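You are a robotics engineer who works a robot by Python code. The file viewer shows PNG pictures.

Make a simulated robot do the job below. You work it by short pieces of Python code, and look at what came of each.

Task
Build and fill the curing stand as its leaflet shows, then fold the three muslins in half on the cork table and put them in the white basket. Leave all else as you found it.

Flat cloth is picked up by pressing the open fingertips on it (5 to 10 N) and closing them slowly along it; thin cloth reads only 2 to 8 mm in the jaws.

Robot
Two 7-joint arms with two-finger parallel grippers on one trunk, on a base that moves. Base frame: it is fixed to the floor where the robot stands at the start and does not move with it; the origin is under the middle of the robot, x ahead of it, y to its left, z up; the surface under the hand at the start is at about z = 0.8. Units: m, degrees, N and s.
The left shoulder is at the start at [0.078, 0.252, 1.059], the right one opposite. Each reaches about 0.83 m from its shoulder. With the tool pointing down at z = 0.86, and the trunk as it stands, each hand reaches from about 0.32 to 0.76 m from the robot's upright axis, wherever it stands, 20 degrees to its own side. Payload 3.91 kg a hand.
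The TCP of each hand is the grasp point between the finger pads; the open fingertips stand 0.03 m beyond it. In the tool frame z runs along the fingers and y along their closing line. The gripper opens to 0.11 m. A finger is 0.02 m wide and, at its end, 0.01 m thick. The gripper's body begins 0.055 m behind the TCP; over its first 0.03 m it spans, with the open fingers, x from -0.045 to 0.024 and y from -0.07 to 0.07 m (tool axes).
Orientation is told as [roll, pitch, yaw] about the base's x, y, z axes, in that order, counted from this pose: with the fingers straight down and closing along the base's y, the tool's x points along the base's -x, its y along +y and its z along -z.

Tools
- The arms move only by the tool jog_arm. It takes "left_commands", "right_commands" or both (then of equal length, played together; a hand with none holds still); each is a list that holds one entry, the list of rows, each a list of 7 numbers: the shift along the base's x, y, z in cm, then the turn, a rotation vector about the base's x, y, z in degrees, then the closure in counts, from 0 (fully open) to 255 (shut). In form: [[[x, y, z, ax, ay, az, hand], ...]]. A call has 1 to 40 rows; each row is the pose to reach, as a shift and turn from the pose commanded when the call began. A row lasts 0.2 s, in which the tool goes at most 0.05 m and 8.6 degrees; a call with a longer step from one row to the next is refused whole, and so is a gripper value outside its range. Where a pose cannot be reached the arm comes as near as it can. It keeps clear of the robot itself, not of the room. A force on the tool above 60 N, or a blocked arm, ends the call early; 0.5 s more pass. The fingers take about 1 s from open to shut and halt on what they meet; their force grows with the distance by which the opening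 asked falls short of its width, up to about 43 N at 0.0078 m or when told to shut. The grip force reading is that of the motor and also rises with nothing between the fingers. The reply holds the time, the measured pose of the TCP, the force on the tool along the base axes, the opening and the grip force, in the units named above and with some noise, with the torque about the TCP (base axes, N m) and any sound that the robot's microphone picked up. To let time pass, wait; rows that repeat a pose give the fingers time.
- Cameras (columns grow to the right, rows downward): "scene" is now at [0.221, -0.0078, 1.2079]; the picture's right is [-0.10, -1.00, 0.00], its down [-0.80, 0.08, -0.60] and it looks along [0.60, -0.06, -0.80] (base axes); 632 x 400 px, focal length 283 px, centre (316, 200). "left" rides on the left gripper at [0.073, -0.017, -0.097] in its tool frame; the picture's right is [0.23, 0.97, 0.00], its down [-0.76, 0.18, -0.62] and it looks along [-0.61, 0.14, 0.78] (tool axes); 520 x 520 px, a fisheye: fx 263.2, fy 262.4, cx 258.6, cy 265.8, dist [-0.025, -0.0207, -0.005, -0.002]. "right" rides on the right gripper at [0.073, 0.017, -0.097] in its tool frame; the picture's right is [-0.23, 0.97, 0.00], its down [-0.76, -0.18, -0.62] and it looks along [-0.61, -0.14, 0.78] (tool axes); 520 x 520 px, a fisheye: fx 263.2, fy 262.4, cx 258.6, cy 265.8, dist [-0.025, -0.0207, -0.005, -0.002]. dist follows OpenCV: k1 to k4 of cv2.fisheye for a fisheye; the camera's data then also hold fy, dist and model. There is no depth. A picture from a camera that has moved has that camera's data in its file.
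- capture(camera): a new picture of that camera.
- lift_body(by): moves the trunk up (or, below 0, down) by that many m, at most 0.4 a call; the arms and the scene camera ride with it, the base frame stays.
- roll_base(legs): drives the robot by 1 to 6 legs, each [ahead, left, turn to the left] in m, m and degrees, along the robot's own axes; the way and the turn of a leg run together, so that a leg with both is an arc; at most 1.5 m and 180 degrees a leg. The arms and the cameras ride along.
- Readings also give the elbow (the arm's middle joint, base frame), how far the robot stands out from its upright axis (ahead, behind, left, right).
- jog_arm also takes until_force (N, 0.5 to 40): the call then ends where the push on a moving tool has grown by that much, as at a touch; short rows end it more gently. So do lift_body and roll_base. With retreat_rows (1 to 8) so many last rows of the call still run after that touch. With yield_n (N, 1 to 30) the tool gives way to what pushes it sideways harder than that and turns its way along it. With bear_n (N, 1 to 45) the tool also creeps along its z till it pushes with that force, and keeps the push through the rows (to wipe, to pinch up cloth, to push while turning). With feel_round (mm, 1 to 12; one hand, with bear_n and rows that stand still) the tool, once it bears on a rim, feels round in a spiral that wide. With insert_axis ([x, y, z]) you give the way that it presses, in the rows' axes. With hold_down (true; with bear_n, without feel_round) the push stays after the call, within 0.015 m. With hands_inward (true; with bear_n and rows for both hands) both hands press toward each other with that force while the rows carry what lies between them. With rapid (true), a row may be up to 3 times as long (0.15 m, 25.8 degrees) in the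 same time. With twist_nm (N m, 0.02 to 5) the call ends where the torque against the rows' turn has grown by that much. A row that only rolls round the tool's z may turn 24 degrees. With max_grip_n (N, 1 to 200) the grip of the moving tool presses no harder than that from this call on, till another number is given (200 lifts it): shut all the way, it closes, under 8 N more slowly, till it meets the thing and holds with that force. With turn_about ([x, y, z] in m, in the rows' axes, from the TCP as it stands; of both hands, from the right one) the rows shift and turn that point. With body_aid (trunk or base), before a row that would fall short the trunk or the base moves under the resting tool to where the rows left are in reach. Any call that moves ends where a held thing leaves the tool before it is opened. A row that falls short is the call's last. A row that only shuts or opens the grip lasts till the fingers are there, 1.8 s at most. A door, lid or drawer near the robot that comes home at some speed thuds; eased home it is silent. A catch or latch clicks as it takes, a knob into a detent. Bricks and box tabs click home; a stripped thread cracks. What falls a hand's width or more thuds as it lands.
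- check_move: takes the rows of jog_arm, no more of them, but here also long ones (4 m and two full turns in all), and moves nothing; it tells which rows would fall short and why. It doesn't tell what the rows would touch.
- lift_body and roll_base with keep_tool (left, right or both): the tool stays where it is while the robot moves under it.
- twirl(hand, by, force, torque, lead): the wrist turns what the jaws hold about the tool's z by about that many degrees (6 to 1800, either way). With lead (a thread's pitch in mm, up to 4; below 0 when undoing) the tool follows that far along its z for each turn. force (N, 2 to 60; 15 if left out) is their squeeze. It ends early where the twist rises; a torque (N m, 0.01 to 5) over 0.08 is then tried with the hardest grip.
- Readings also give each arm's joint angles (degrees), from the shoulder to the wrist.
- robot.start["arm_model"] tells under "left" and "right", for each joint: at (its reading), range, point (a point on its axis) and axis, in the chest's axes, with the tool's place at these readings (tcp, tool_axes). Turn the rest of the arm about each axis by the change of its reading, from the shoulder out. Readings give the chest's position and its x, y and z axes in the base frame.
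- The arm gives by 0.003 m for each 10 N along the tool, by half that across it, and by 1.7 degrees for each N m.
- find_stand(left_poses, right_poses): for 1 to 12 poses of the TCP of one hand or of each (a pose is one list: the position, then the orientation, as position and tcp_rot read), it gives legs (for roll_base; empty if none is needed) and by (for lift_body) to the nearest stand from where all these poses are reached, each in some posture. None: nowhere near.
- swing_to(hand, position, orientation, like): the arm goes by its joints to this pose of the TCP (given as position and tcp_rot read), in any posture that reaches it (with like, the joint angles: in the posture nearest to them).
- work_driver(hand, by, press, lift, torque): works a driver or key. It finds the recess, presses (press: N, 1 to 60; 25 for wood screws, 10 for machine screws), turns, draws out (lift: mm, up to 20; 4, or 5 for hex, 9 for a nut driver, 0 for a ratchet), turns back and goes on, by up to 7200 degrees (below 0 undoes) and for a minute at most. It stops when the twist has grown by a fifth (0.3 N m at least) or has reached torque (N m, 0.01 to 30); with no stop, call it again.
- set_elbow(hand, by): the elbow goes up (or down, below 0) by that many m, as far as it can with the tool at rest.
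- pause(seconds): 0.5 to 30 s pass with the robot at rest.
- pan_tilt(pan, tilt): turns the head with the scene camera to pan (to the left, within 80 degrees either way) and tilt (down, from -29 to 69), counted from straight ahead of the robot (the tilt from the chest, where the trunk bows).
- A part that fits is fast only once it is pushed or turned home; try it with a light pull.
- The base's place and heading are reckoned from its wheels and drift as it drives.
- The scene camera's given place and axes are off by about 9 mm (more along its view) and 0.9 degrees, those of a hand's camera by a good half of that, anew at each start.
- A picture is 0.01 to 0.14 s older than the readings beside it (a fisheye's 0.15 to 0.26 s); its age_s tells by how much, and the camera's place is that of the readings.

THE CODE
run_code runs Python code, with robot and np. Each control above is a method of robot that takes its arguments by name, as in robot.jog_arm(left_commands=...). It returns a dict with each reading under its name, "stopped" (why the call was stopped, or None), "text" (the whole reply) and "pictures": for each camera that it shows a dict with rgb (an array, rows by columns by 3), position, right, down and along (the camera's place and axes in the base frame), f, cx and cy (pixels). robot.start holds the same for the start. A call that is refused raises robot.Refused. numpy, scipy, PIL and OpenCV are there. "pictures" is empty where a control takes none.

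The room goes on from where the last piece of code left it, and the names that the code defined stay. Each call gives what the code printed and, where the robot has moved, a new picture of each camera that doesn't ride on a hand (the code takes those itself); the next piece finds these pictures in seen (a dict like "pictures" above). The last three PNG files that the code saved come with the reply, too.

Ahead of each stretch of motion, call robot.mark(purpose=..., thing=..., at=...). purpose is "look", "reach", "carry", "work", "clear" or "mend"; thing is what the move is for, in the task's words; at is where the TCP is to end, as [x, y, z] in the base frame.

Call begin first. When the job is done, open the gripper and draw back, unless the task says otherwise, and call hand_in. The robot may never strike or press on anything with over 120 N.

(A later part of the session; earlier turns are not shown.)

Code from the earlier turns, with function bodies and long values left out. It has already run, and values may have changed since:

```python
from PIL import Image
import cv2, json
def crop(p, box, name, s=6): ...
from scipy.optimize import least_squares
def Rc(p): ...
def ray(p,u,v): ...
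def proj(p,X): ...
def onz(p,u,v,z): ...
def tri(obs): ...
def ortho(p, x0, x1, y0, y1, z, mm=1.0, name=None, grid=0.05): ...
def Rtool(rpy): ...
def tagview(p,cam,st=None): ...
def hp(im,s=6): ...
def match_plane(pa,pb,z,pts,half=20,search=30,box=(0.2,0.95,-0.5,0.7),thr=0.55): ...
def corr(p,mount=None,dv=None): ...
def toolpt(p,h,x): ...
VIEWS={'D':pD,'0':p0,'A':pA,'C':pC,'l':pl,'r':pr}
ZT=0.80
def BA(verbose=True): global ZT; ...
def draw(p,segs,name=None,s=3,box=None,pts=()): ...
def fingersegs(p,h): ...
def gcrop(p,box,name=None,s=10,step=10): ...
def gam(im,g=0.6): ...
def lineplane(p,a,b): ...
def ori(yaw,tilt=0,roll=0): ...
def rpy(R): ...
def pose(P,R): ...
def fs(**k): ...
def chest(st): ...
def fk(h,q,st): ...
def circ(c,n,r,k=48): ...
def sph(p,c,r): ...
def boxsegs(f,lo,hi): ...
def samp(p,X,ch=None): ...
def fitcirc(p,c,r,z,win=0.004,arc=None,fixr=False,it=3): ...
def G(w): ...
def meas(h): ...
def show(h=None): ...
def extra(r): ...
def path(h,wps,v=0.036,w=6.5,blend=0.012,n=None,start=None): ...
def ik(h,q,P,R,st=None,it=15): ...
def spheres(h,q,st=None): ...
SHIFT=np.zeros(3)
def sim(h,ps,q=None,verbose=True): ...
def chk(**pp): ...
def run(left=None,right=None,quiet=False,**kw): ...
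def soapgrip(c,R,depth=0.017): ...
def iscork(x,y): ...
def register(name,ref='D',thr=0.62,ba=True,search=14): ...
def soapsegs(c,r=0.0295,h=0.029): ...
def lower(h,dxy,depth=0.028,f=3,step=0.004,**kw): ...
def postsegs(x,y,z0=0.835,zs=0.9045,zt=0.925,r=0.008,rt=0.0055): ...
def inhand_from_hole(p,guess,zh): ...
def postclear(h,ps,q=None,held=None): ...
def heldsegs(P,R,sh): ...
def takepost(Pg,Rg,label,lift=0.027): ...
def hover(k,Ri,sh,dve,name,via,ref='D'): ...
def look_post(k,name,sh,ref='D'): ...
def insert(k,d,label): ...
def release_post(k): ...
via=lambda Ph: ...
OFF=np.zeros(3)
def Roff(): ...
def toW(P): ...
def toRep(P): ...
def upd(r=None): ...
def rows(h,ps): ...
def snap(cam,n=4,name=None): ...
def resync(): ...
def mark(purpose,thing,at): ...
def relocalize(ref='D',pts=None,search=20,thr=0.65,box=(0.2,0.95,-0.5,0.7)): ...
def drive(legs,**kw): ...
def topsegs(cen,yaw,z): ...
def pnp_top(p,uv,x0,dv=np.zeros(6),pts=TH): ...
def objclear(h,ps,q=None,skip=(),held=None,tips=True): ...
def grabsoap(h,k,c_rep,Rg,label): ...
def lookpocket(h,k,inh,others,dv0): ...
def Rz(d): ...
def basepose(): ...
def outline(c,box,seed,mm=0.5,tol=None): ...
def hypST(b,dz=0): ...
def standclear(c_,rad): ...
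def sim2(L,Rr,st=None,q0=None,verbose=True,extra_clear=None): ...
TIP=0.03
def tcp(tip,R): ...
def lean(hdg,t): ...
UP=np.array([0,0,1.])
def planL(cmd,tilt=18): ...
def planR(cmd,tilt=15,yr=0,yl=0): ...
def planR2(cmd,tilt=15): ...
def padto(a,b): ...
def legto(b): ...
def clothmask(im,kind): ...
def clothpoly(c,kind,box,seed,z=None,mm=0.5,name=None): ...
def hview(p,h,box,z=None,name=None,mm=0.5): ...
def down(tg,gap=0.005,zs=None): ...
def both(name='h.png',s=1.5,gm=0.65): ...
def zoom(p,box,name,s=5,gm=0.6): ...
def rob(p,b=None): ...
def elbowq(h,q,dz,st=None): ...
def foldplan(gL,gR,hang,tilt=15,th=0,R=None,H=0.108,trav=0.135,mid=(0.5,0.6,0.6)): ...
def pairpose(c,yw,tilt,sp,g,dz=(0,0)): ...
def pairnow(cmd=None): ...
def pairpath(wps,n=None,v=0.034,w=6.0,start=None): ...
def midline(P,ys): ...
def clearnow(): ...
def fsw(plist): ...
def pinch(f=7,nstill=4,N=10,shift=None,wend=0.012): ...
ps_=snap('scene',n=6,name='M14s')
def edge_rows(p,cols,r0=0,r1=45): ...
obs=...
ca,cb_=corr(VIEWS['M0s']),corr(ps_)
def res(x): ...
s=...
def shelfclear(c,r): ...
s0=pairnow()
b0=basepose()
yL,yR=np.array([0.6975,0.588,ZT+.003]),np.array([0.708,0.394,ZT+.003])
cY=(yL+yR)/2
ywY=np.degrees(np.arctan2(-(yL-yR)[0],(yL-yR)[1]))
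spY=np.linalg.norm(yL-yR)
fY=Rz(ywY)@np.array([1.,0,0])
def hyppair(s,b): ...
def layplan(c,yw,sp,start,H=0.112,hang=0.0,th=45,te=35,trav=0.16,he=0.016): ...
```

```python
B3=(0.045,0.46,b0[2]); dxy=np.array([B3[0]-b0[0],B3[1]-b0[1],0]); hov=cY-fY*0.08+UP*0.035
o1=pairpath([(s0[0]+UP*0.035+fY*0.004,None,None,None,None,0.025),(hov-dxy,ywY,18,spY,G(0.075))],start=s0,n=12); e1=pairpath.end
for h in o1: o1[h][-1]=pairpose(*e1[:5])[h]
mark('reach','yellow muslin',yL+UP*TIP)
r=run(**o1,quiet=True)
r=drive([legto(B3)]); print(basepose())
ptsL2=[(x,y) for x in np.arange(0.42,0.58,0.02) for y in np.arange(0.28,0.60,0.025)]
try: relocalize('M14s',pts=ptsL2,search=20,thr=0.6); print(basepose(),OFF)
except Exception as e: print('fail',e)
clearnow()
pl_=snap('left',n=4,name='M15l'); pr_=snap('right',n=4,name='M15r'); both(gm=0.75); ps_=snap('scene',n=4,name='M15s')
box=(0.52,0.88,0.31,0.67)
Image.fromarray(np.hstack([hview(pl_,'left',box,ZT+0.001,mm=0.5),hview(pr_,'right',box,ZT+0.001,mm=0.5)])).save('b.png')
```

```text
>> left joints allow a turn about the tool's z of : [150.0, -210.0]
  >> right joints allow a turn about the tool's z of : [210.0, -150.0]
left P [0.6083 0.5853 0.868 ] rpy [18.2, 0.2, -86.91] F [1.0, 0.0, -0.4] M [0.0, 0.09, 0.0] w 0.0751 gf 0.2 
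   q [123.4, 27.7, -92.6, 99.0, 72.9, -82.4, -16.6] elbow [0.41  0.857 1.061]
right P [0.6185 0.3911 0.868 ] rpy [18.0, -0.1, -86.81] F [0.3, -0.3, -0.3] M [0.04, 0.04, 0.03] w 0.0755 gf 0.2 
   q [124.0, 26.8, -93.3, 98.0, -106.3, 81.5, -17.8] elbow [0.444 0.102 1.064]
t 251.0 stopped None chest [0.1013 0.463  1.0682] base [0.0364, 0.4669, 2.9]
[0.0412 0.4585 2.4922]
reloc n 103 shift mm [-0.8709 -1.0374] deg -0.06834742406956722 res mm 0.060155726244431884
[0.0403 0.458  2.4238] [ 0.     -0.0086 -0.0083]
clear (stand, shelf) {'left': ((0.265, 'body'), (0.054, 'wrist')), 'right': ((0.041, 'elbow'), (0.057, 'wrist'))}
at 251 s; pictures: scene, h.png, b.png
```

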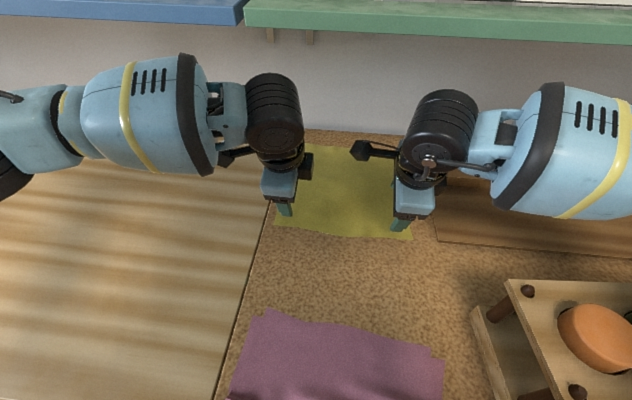

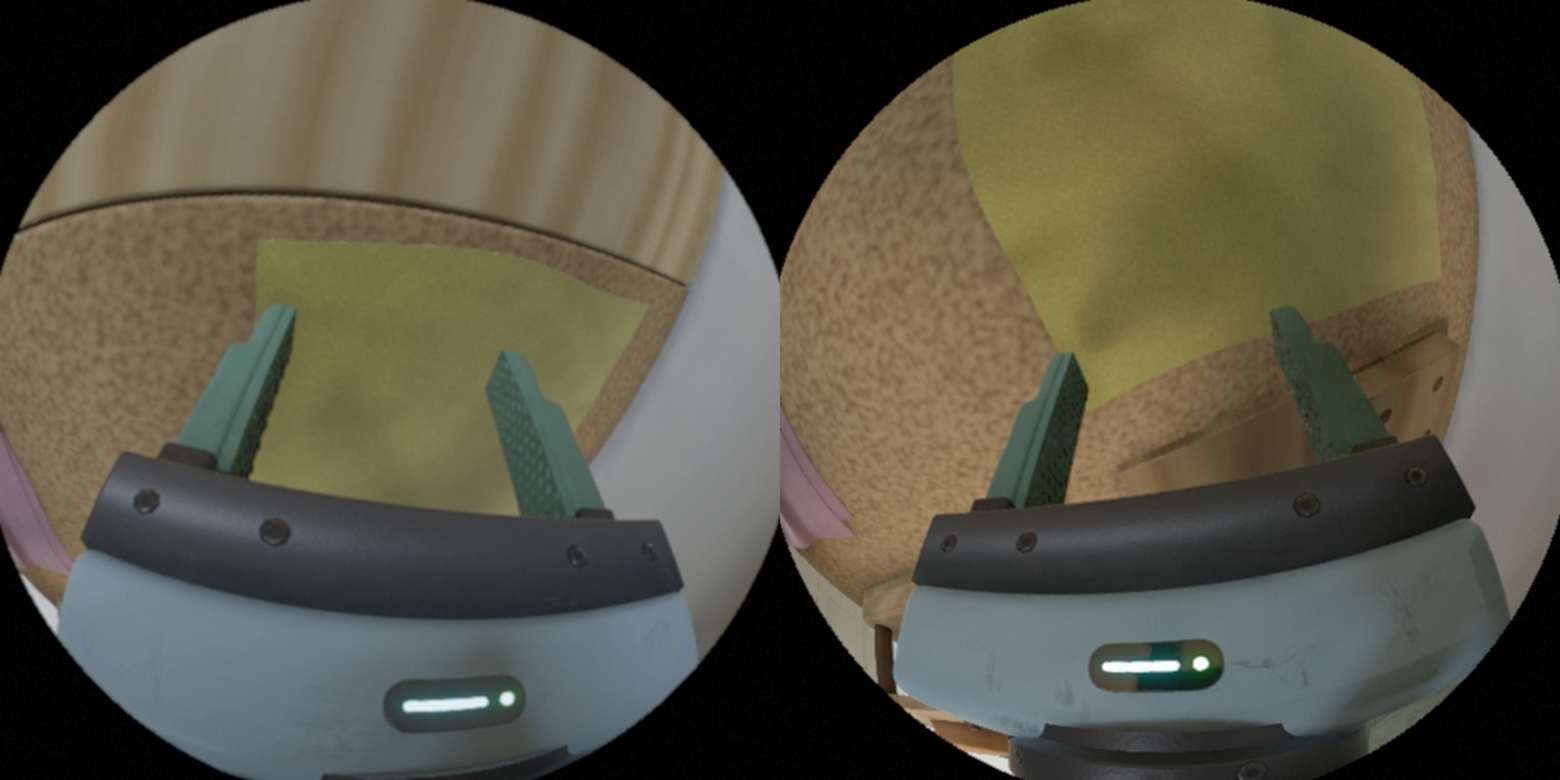

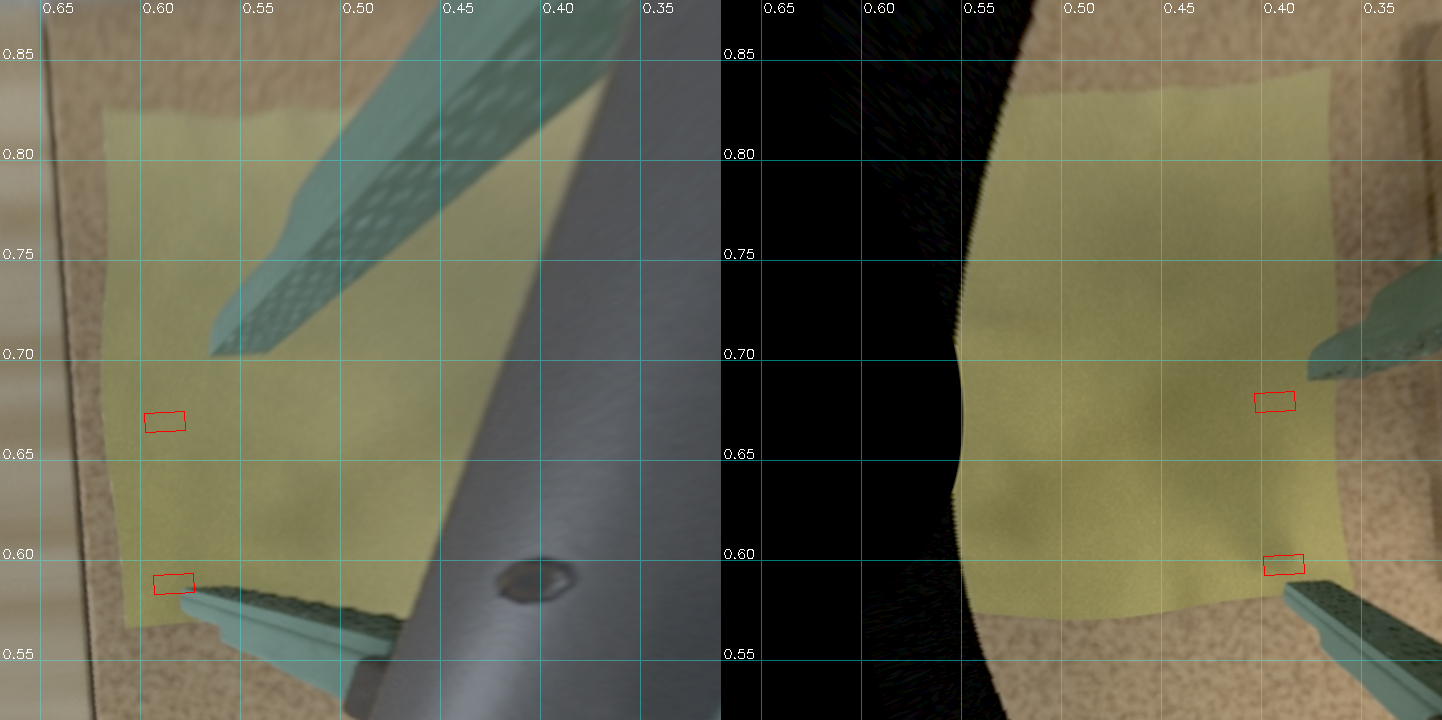

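```python
yL,yR=np.array([0.699,0.589,ZT+.003]),np.array([0.7135,0.393,ZT+.003]); cY=(yL+yR)/2; ywY=np.degrees(np.arctan2(-(yL-yR)[0],(yL-yR)[1])); spY=np.linalg.norm(yL-yR); fY=Rz(ywY)@np.array([1.,0,0])
resync()
o2=pairpath([(cY-fY*0.03+UP*0.018,ywY,9,spY,None,0.018),(cY+UP*0.007,None,0,None,None,0.01)],n=10)
for h in o2: o2[h][-1]=pairpose(cY+UP*0.007,ywY,0,spY,G(0.075))[h]
sim2(o2['left'],o2['right']); chk(**o2)
print([round(min(p_[0][2]+p_[1][2,2]*0.03-abs(p_[1][2,1])*0.0475 for p_ in o2[h])-ZT,4) for h in o2])
mark('reach','yellow muslin',yL+UP*TIP)
r=run(**o2)
if clearnow()>0.01 and not r['stopped']:
    mark('work','yellow muslin',yL+UP*TIP)
    r=pinch(f=7,nstill=4,N=6)
pl_=snap('left',n=3,name='M16l'); pr_=snap('right',n=3,name='M16r'); both(gm=0.75)
box=(0.56,0.85,0.31,0.67)
Image.fromarray(np.hstack([hview(pl_,'left',box,ZT+0.001,mm=0.5),hview(pr_,'right',box,ZT+0.001,mm=0.5)])).save('b.png')
```

```text
10 rows err 0.0001 {'shelf': (0.016, 'left', 'fore', 5), 'stand': (0.04, 'right', 'elbow', 1), 'self': (0.048, 'body', 'cam', 0), 'x': (9,)} limits {'left': (27, 'q6', 9), 'right': (27, 'q6', 9)} 
   qL [120.  10. -90.  50.  89. -88. -48.] qR [120.   7. -91.  45. -91.  88. -53.] elbows [0.44 0.75 1.04] [0.46 0.21 1.04]
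check: every row is in reach
[np.float64(0.01), np.float64(0.01)]
  >> left joints allow a turn about the tool's z of : [120.0, -220.0]
  >> right joints allow a turn about the tool's z of : [220.0, -110.0]
left P [0.6984 0.5887 0.8426] rpy [0.1, -0.2, -85.88] F [0.3, -0.5, -0.2] M [0.06, 0.02, 0.0] w 0.0751 gf 0.0 
   q [119.5, 9.7, -88.6, 50.2, 87.2, -88.5, -47.7] elbow [0.438 0.756 1.041]
right P [0.7129 0.3926 0.8425] rpy [0.2, -0.1, -85.68] F [-0.5, -0.4, 0.1] M [0.05, -0.06, 0.02] w 0.0755 gf 0.1 
   q [120.3, 7.2, -90.4, 46.0, -91.3, 87.9, -53.1] elbow [0.461 0.214 1.044]
t 253.4 stopped None chest [0.1002 0.4624 1.0683] base [0.0367, 0.4669, 2.9]
clear (stand, shelf) {'left': ((0.316, 'body'), (0.021, 'fore')), 'right': ((0.04, 'elbow'), (0.019, 'fore'))}
  >> left_mean force : [-1.08, -0.3, 5.54]
  >> right_mean force : [-0.79, -0.5, 6.46]
  >> left joints allow a turn about the tool's z of : [120.0, -220.0]
  >> right joints allow a turn about the tool's z of : [220.0, -110.0]
left P [0.6982 0.5886 0.8316] rpy [-0.1, -0.2, -85.88] F [-1.2, -0.5, 6.8] M [0.04, 0.07, 0.03] w 0.0026 gf 17.9 
   q [118.2, 9.1, -88.2, 48.9, 86.4, -88.0, -48.5] elbow [0.438 0.752 1.033]
right P [0.7131 0.3933 0.8371] rpy [0.5, 0.3, -85.88] F [0.2, -0.6, 7.5] M [0.03, 0.01, 0.01] w 0.0022 gf 17.0 
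   q [119.7, 7.0, -90.4, 45.5, -91.6, 87.0, -53.2] elbow [0.461 0.215 1.041]
t 260.1 stopped None chest [0.099  0.4622 1.0683] base [0.0367, 0.4669, 2.9]
at 260 s; pictures: scene, h.png, b.png
```

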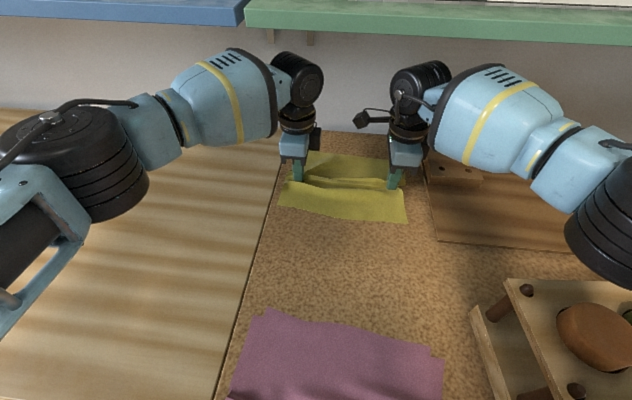

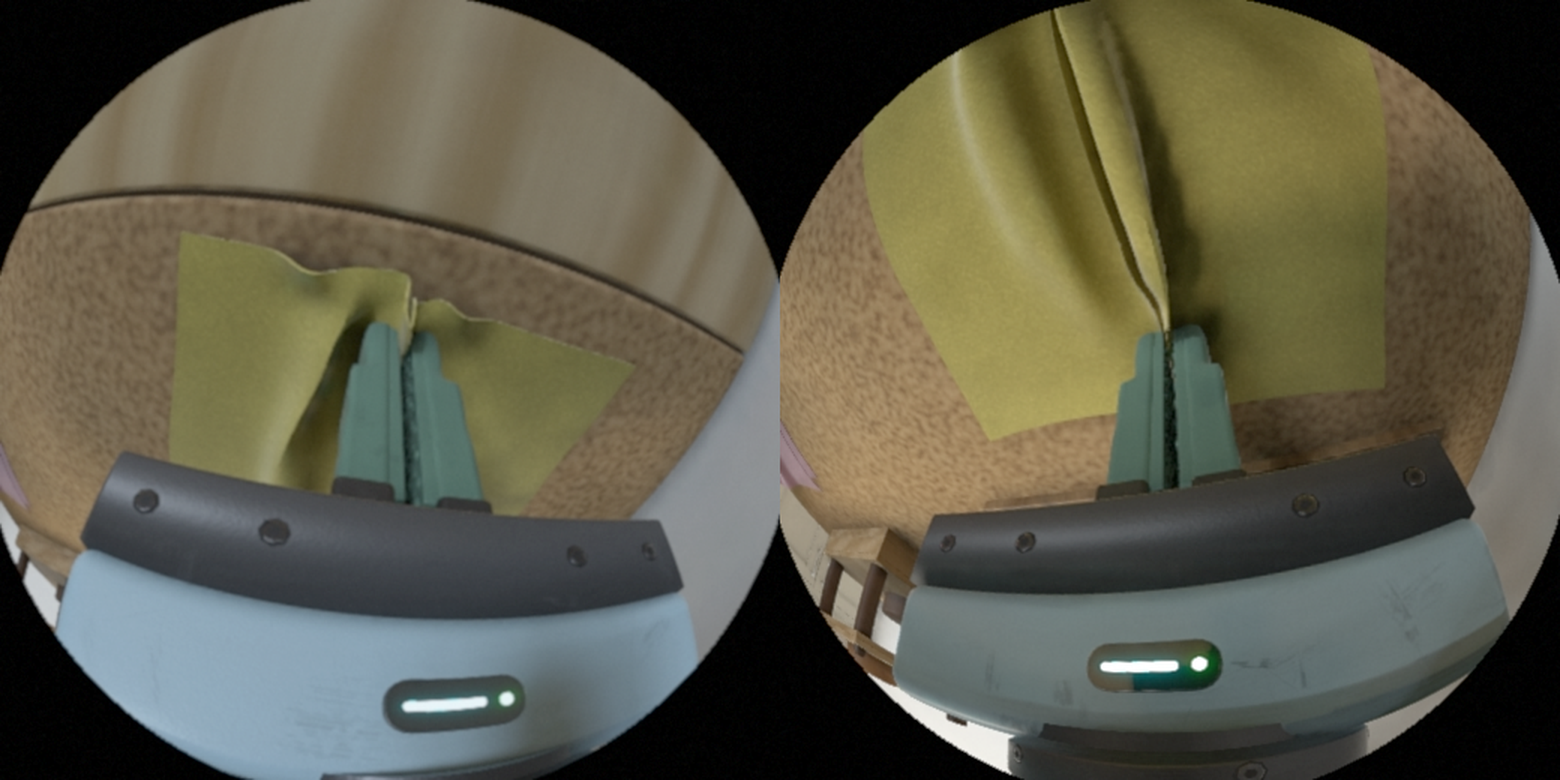

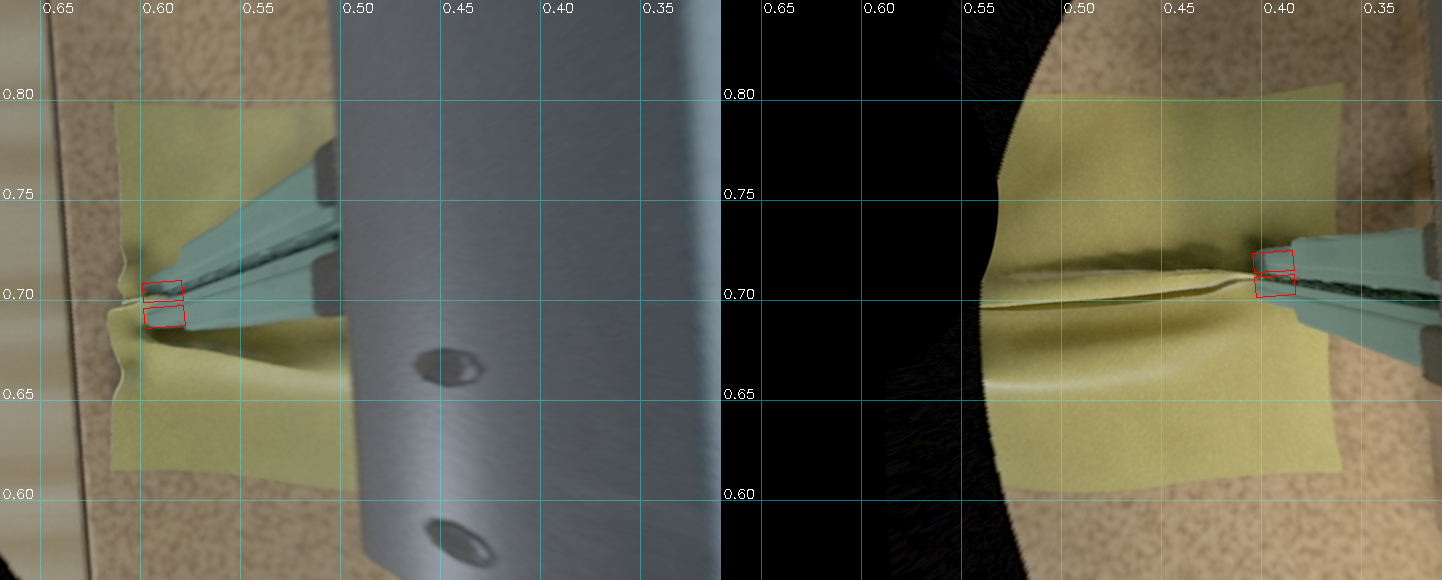

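```python
s0=pairnow(); print(s0); cP_=s0[0].copy()
up,dn,rel=layplan(cP_,s0[1],s0[3]+0.001,s0,H=0.116,te=30,trav=0.165,he=0.016)
q3=sim2(up['left'],up['right']); q4=sim2(dn['left']+rel['left'],dn['right']+rel['right'],q0=q3); chk(left=up['left']+dn['left']+rel['left'],right=up['right']+dn['right']+rel['right'])
mark('work','yellow muslin',up['left'][-1][0])
r=run(**up); clearnow()
pl_=snap('left',n=3,name='M17l'); pr_=snap('right',n=3,name='M17r'); both(gm=0.75); ps_=snap('scene',n=3,name='M17s'); zoom(ps_,(230,70,470,270),'s.png',4,0.9)
```

```text
(array([0.7058, 0.491 , 0.8044]), np.float64(4.450322092532548), np.float64(0.20028216045365133), np.float64(0.19553624471108044), 255.0, (np.float64(-0.0027506625312021526), np.float64(0.0027506625312021526)))
11 rows err 0.0 {'shelf': (0.019, 'right', 'fore', 1), 'stand': (0.038, 'right', 'elbow', 0), 'self': (0.05, 'body', 'cam', 10), 'x': (9,)} limits {'left': (28, 'q6', 0), 'right': (29, 'q6', 0)} 
   qL [128.  27. -94. 100.  50. -77. -10.] qR [ 129.   27.  -95.   98. -128.   73.  -14.] elbows [0.41 0.85 1.08] [0.44 0.1  1.09]
16 rows err 0.0002 {'shelf': (0.044, 'right', 'wrist', 0), 'stand': (0.032, 'right', 'fore', 12), 'self': (0.05, 'body', 'cam', 12), 'x': (9,)} limits {'left': (17, 'q4', 15), 'right': (17, 'q4', 15)} 
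   qL [121.  31. -96. 127.  55. -90.  10.] qR [ 124.   33.  -98.  127. -124.   85.    5.] elbows [0.4  0.87 1.05] [0.43 0.07 1.06]
check: every row is in reach
  >> left joints allow a turn about the tool's z of : [190.0, -250.0]
  >> right joints allow a turn about the tool's z of : [220.0, -180.0]
left P [0.6781 0.5867 0.9341] rpy [45.0, 0.1, -85.38] F [2.6, 0.9, -0.1] M [-0.11, 0.24, -0.08] w 0.0022 gf 17.8 
   q [127.0, 27.2, -93.8, 99.6, 49.3, -77.4, -9.5] elbow [0.41  0.853 1.08 ]
right P [0.6925 0.3927 0.9397] rpy [44.4, -0.4, -85.68] F [-0.2, -0.3, -0.4] M [0.04, -0.01, 0.04] w 0.0022 gf 18.2 
   q [128.1, 27.2, -94.2, 98.0, -128.1, 73.7, -14.3] elbow [0.441 0.099 1.086]
t 262.8 stopped None chest [0.1005 0.4626 1.0685] base [0.0368, 0.4669, 2.9]
clear (stand, shelf) {'left': ((0.283, 'body'), (0.043, 'wrist')), 'right': ((0.063, 'elbow'), (0.039, 'wrist'))}
at 265 s; pictures: scene, h.png, s.png
```

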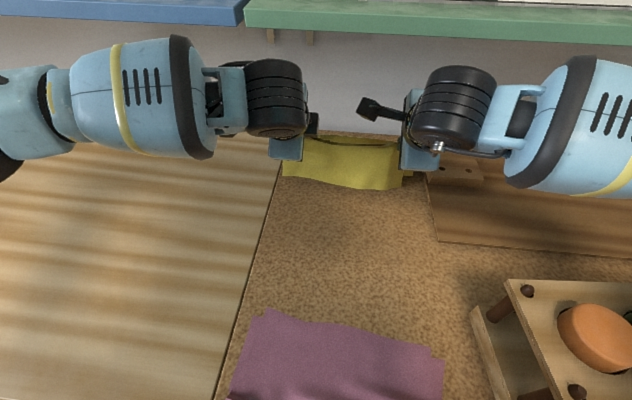

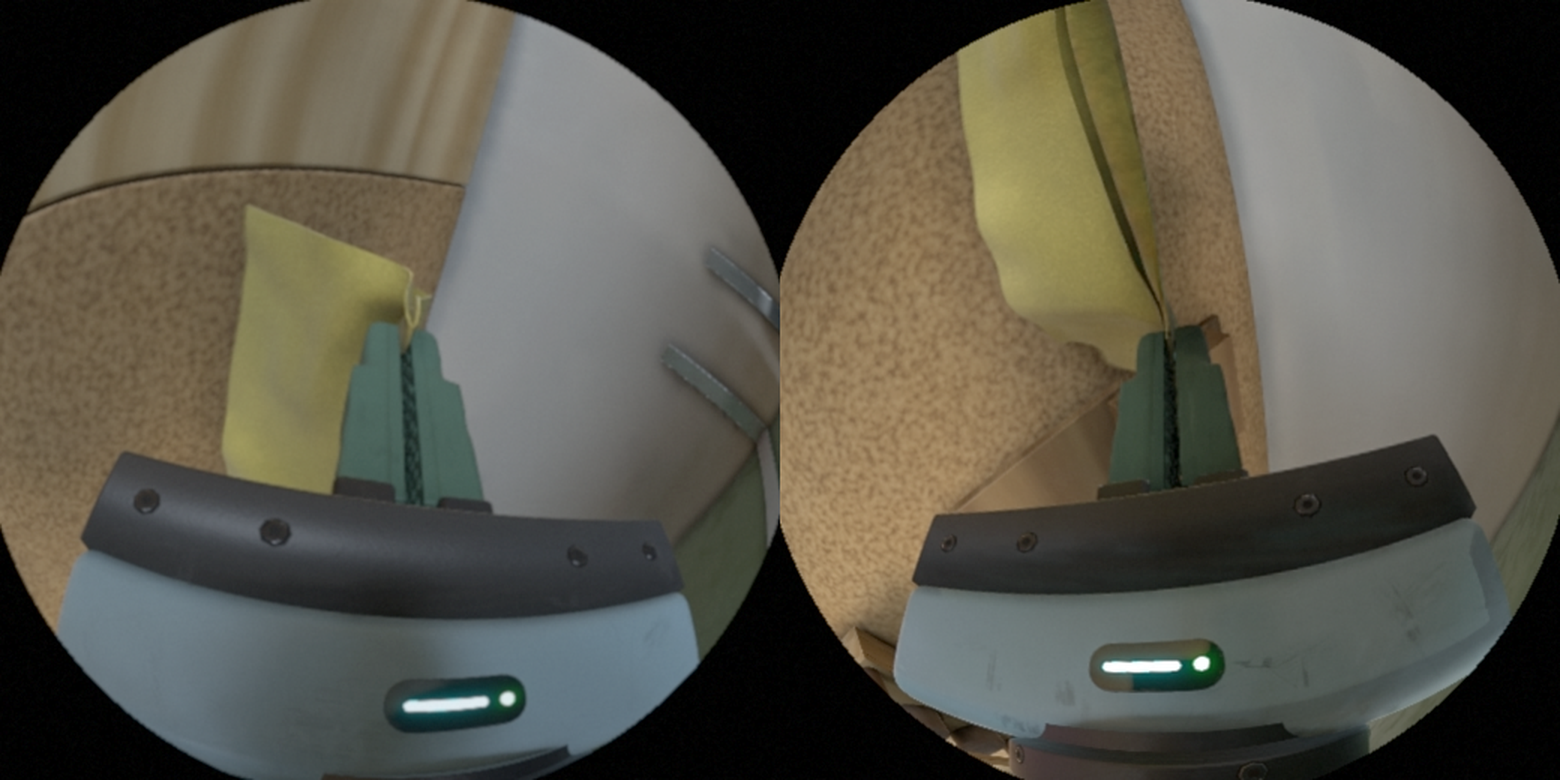

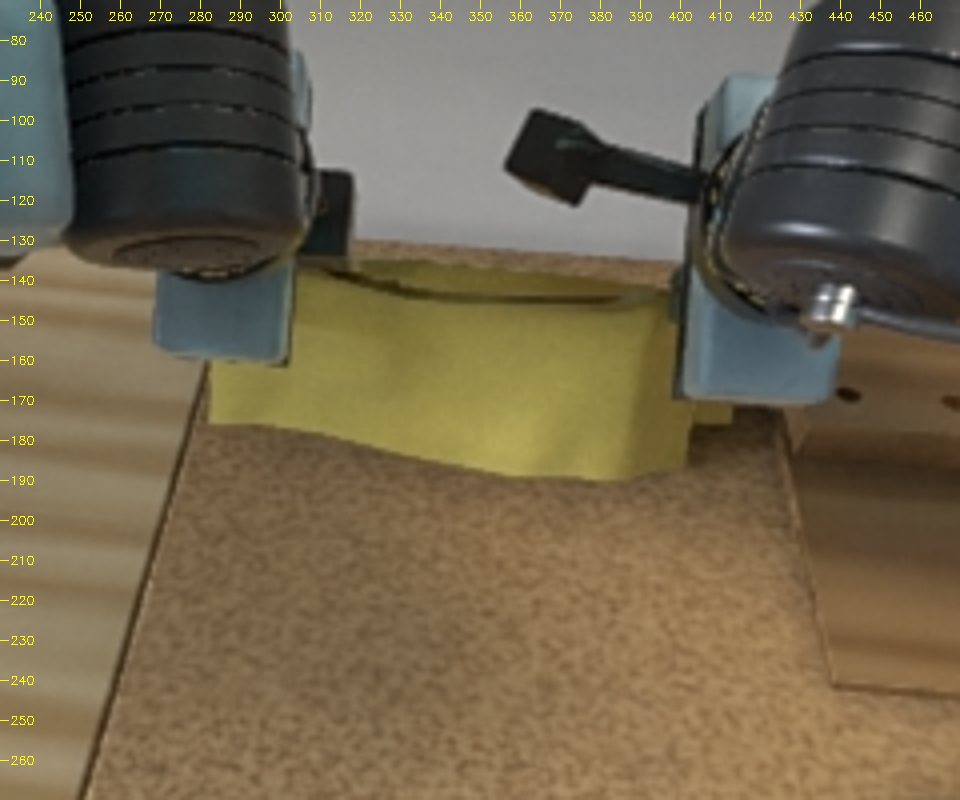

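```python
mark('work','yellow muslin',dn['left'][-1][0])
r=run(**dn); clearnow()
pl_=snap('left',n=4,name='M18l'); pr_=snap('right',n=4,name='M18r'); both(gm=0.75); ps_=snap('scene',n=3,name='M18s'); zoom(ps_,(220,150,460,350),'s.png',4,0.9)
box=(0.46,0.72,0.31,0.67)
Image.fromarray(np.hstack([hview(pl_,'left',box,ZT+0.004,mm=0.5),hview(pr_,'right',box,ZT+0.004,mm=0.5)])).save('b.png')
```

```text
>> left joints allow a turn about the tool's z of : [210.0, -190.0]
  >> right joints allow a turn about the tool's z of : [200.0, -200.0]
left P [0.519  0.5741 0.8396] rpy [30.3, 0.3, -85.38] F [1.3, 0.4, 0.2] M [-0.07, 0.13, -0.03] w 0.0022 gf 17.9 
   q [118.8, 30.8, -96.5, 123.9, 52.6, -88.7, 7.6] elbow [0.4   0.872 1.035]
right P [0.534  0.3791 0.8452] rpy [29.7, -0.5, -85.58] F [0.0, 0.2, 0.2] M [0.0, 0.03, 0.01] w 0.0022 gf 17.7 
   q [121.8, 32.9, -98.3, 123.7, -125.3, 84.0, 2.4] elbow [0.429 0.068 1.05 ]
t 267.5 stopped None chest [0.1003 0.4625 1.069 ] base [0.0368, 0.4669, 2.9]
clear (stand, shelf) {'left': ((0.243, 'body'), (0.143, 'elbow')), 'right': ((0.027, 'elbow'), (0.156, 'fore'))}
at 268 s; pictures: scene, h.png, s.png, b.png
```

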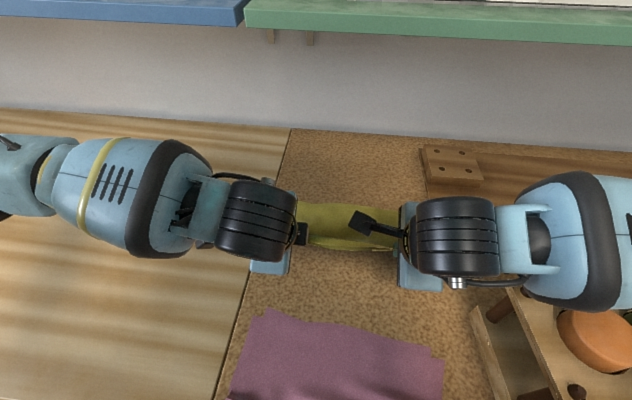

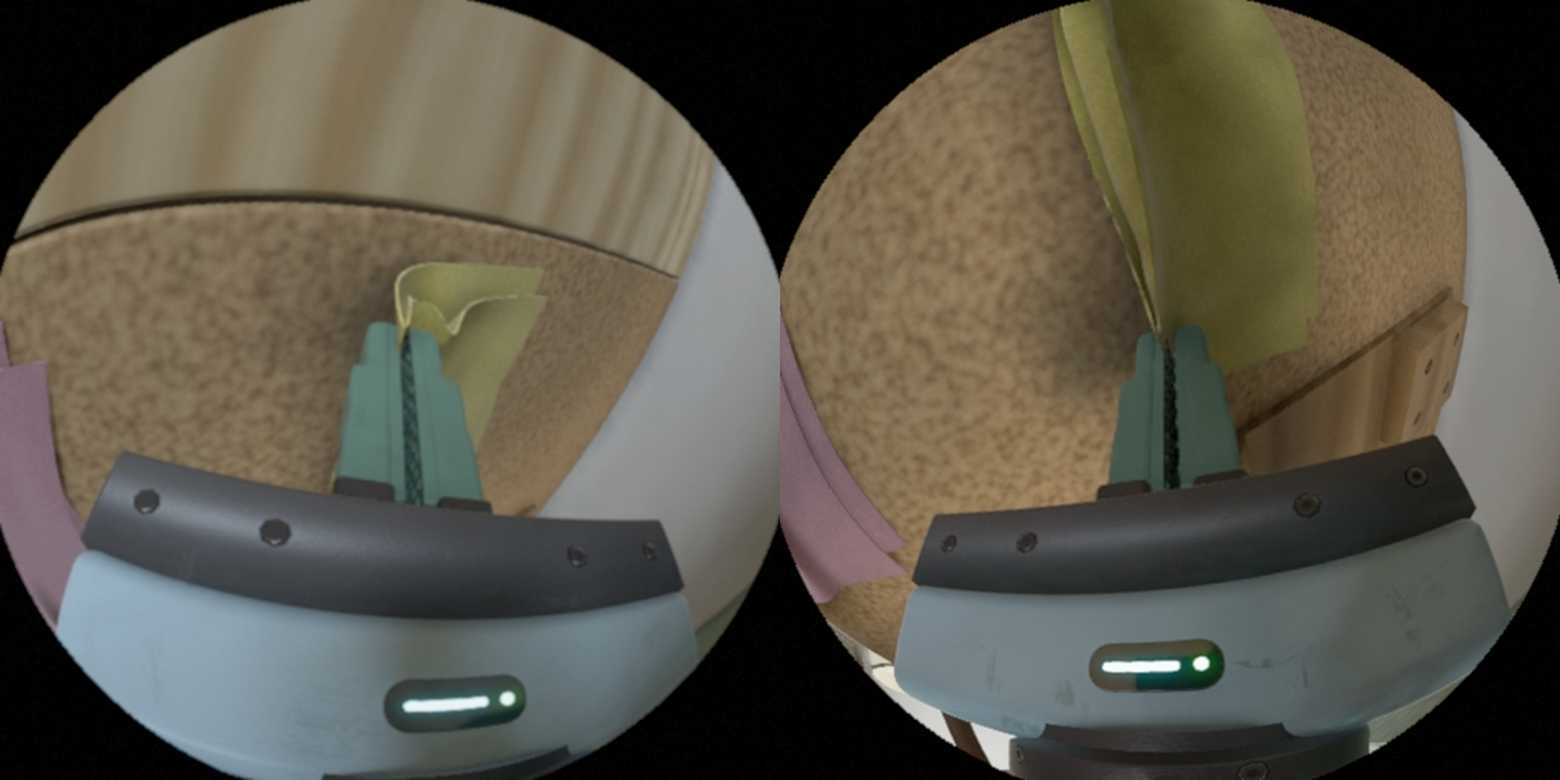

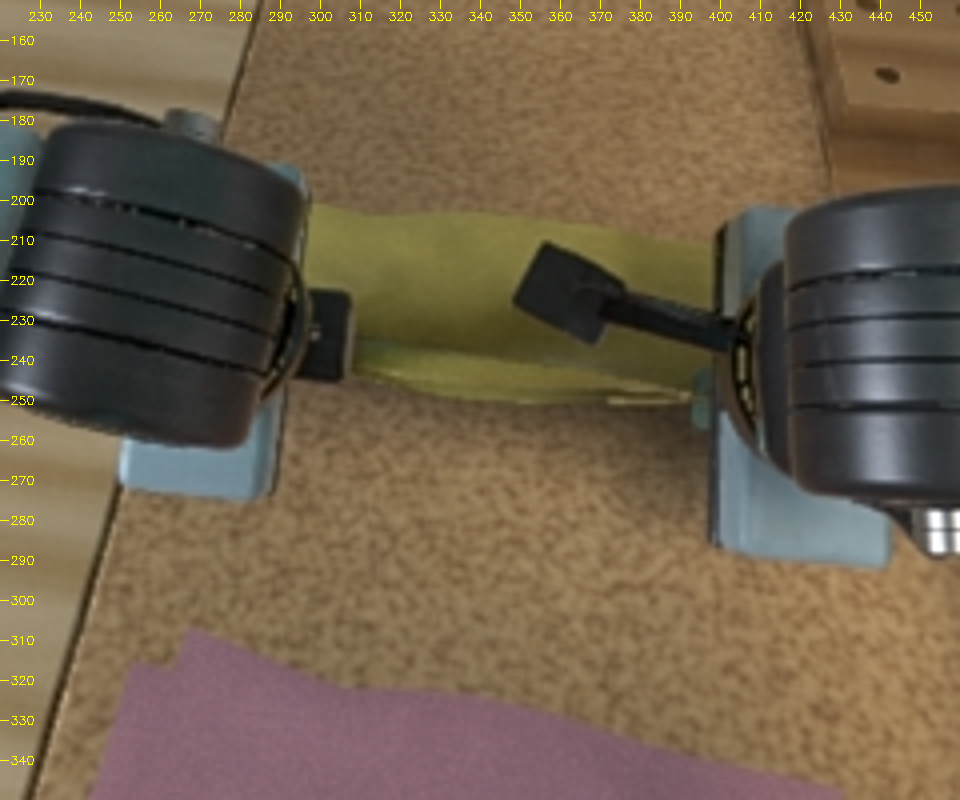

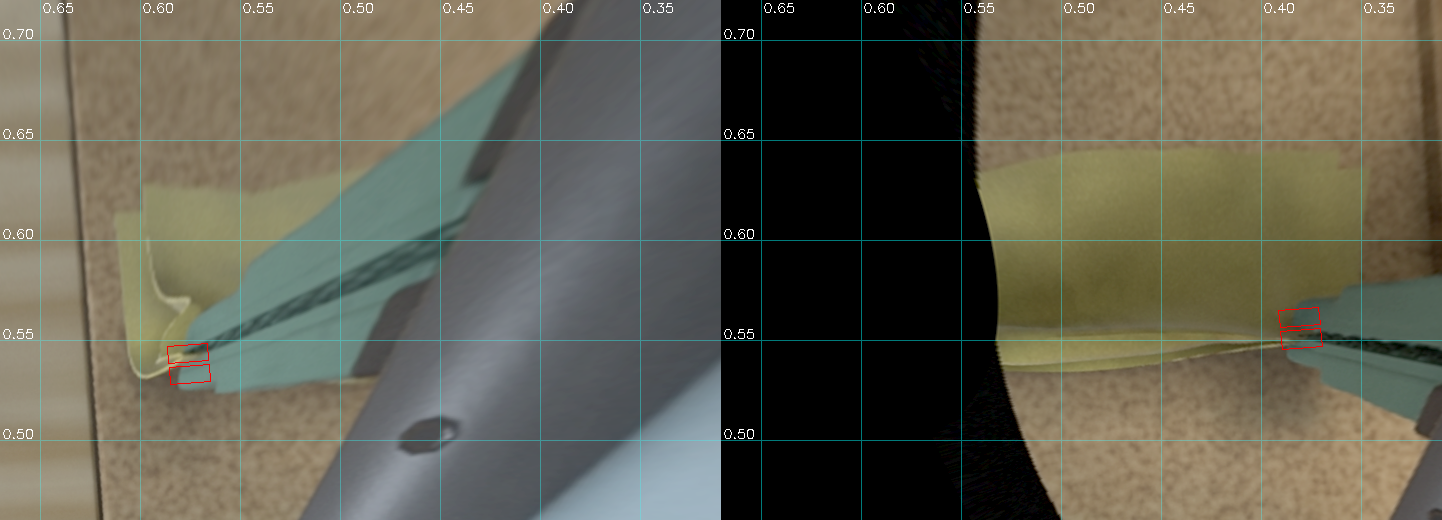

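```python
mark('clear','yellow muslin',rel['left'][-1][0])
r=run(**rel); clearnow()
pl_=snap('left',n=4,name='M19l'); pr_=snap('right',n=4,name='M19r'); both(gm=0.75); ps_=snap('scene',n=3,name='M19s'); zoom(ps_,(220,150,460,350),'s.png',4,0.9)
box=(0.46,0.72,0.31,0.67)
Image.fromarray(np.hstack([hview(pl_,'left',box,ZT+0.004,mm=0.5),hview(pr_,'right',box,ZT+0.004,mm=0.5)])).save('b.png')
```

```text
>> left joints allow a turn about the tool's z of : [210.0, -180.0]
  >> right joints allow a turn about the tool's z of : [190.0, -200.0]
left P [0.5027 0.5725 0.8491] rpy [30.3, 0.3, -85.48] F [1.7, 0.5, -0.1] M [-0.05, 0.19, -0.01] w 0.0485 gf 0.1 
   q [120.7, 30.7, -96.7, 127.2, 54.2, -90.4, 10.2] elbow [0.401 0.871 1.043]
right P [0.5181 0.3786 0.8544] rpy [29.7, -0.5, -85.48] F [0.4, -0.2, -0.3] M [0.02, 0.04, 0.03] w 0.0481 gf 0.0 
   q [123.3, 33.2, -98.2, 127.1, -124.0, 85.6, 4.7] elbow [0.429 0.066 1.057]
t 268.6 stopped None chest [0.1003 0.4624 1.0676] base [0.0367, 0.4669, 2.9]
clear (stand, shelf) {'left': ((0.244, 'body'), (0.139, 'elbow')), 'right': ((0.033, 'fore'), (0.163, 'fore'))}
at 269 s; pictures: scene, h.png, s.png, b.png
```

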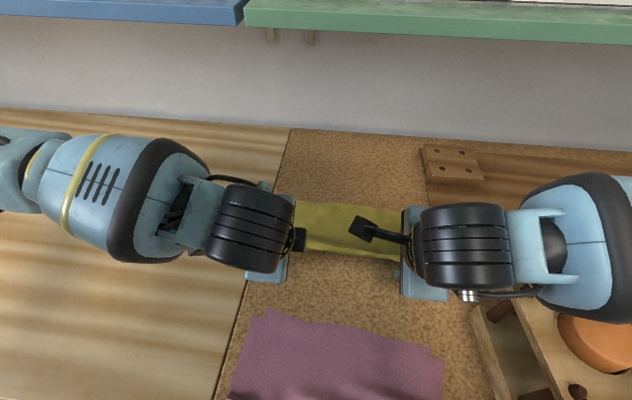

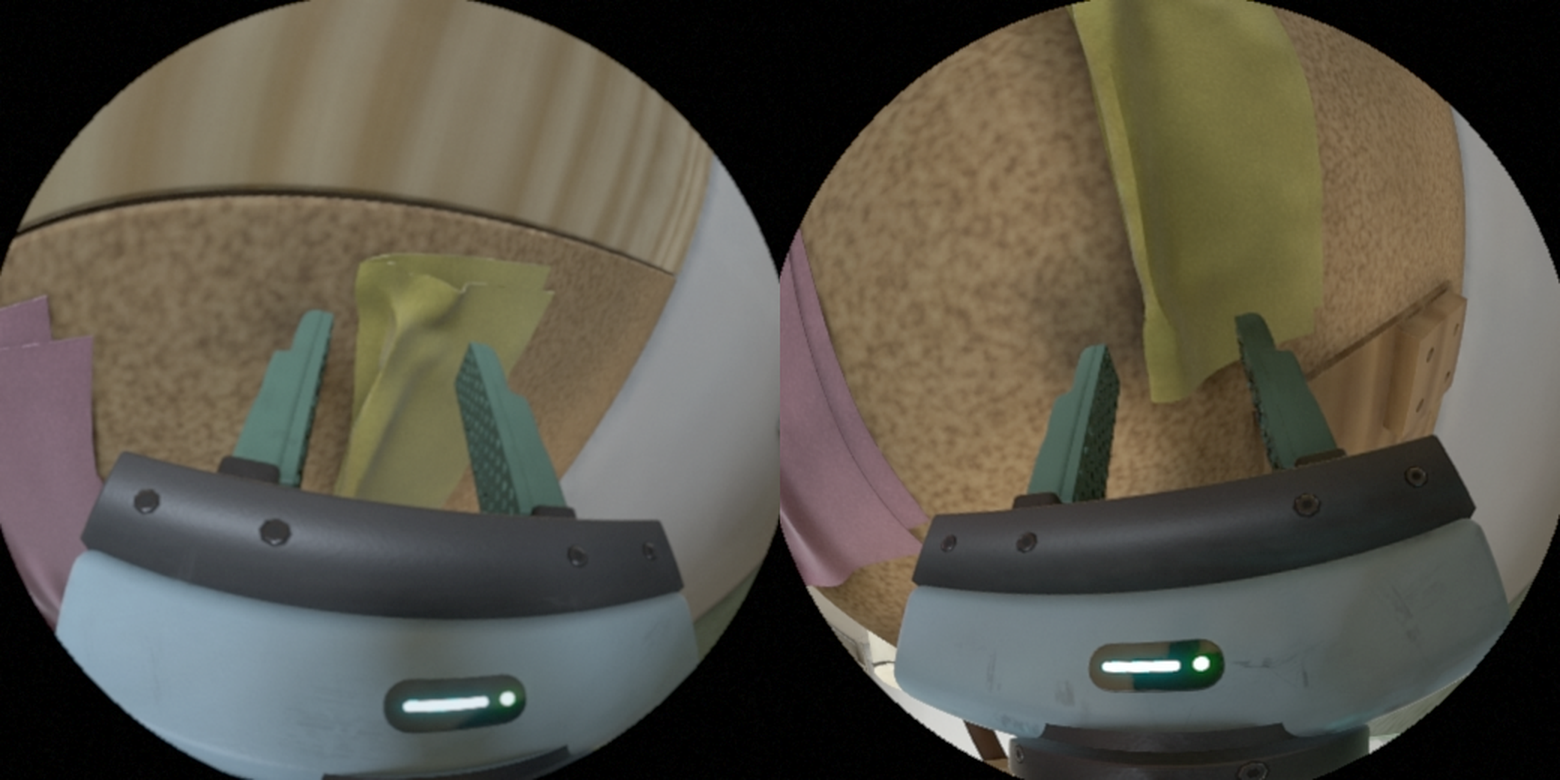

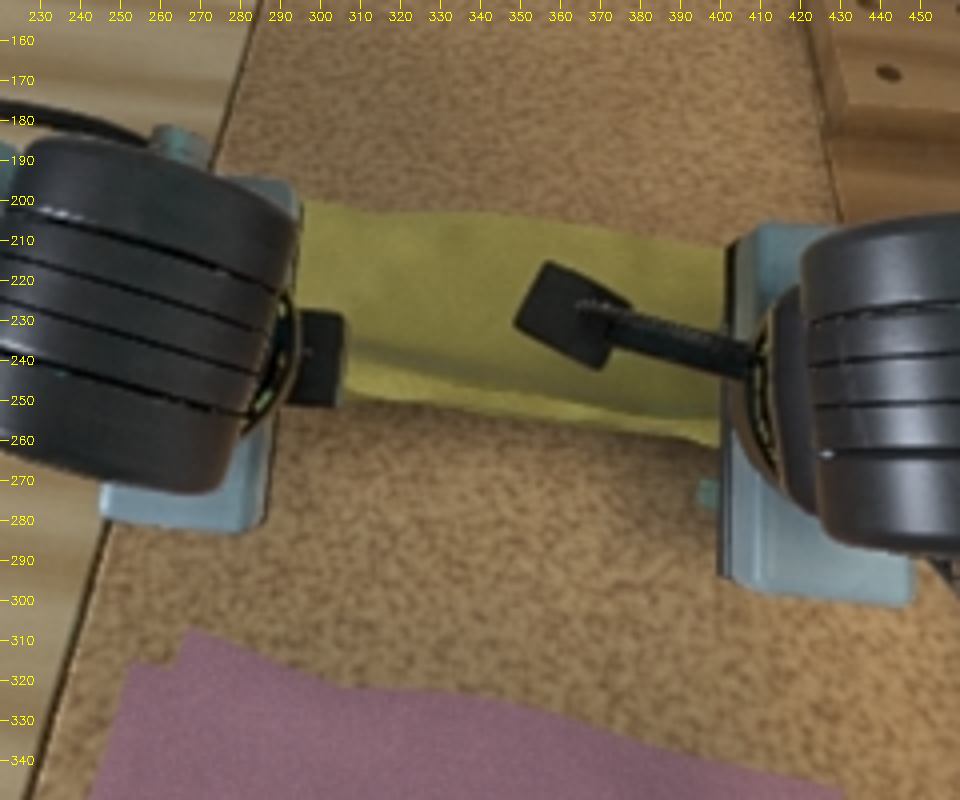

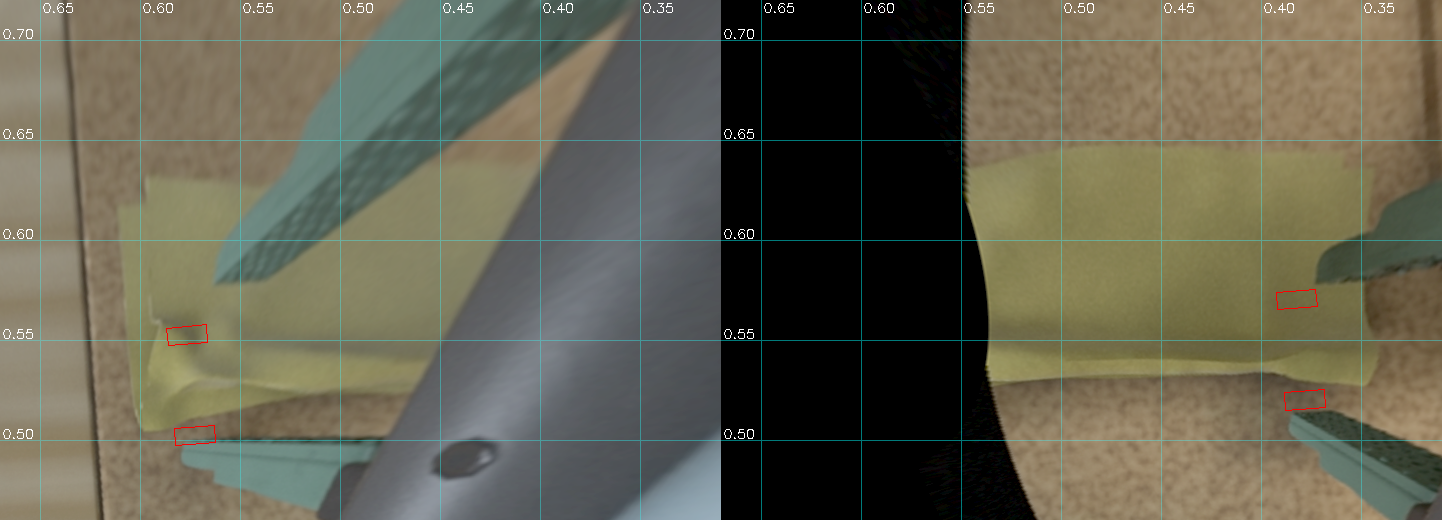

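```python
s0=pairnow(); print(s0)
cR=np.array([0.5255,0.477,ZT+0.011])
o=pairpath([(cR+UP*0.022,4.4,12,0.195,None,0.015),(cR+UP*0.012,None,3,None,None,0.012),(cR,None,None,None,None,0.008)],n=9,w=5)
sim2(o['left'],o['right']); print([round(min(p_[0][2]+p_[1][2,2]*0.03-abs(p_[1][2,1])*0.034 for p_ in o[h])-ZT,4) for h in o])
mark('reach','yellow muslin',o['left'][-1][0])
r=run(**o,quiet=True)
pl_=snap('left',n=4,name='M20l'); pr_=snap('right',n=4,name='M20r'); both(gm=0.75)
Image.fromarray(np.hstack([hview(pl_,'left',box,ZT+0.004,mm=0.5),hview(pr_,'right',box,ZT+0.004,mm=0.5)])).save('b.png'); show()
```

```text
(array([0.5253, 0.4769, 0.8304]), np.float64(4.450322092532577), np.float64(30.000000000000018), np.float64(0.19453624471108055), 144.0, (np.float64(-0.0027506625312021526), np.float64(0.0027506625312021526)))
9 rows err 0.0002 {'shelf': (0.088, 'left', 'fore', 6), 'stand': (0.031, 'right', 'elbow', 8), 'self': (0.05, 'body', 'cam', 0), 'x': (9,)} limits {'left': (18, 'q4', 0), 'right': (18, 'q4', 0)} 
   qL [119.  29. -90. 108.  84. -88.  -9.] qR [122.  30. -93. 107. -94.  86. -15.] elbows [0.4  0.86 1.04] [0.44 0.08 1.05]
[np.float64(0.0065), np.float64(0.012)]
  >> left joints allow a turn about the tool's z of : [160.0, -180.0]
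  >> right joints allow a turn about the tool's z of : [190.0, -150.0]
left P [0.5166 0.5748 0.8358] rpy [3.4, 0.0, -85.48] F [0.4, -0.2, -0.4] M [0.03, 0.03, 0.0] w 0.0485 gf 0.1 
   q [117.9, 29.5, -89.9, 108.3, 82.1, -88.6, -9.0] elbow [0.404 0.865 1.032]
right P [0.5318 0.3791 0.8417] rpy [2.4, -0.4, -85.68] F [0.1, 0.0, -0.6] M [0.0, 0.02, 0.01] w 0.0481 gf 0.1 
   q [121.2, 29.9, -92.7, 106.6, -94.6, 86.8, -15.1] elbow [0.437 0.084 1.048]
t 270.8 stopped None chest [0.1004 0.4624 1.0676] base [0.0367, 0.4669, 2.9]
at 271 s; pictures: scene, h.png, b.png
```

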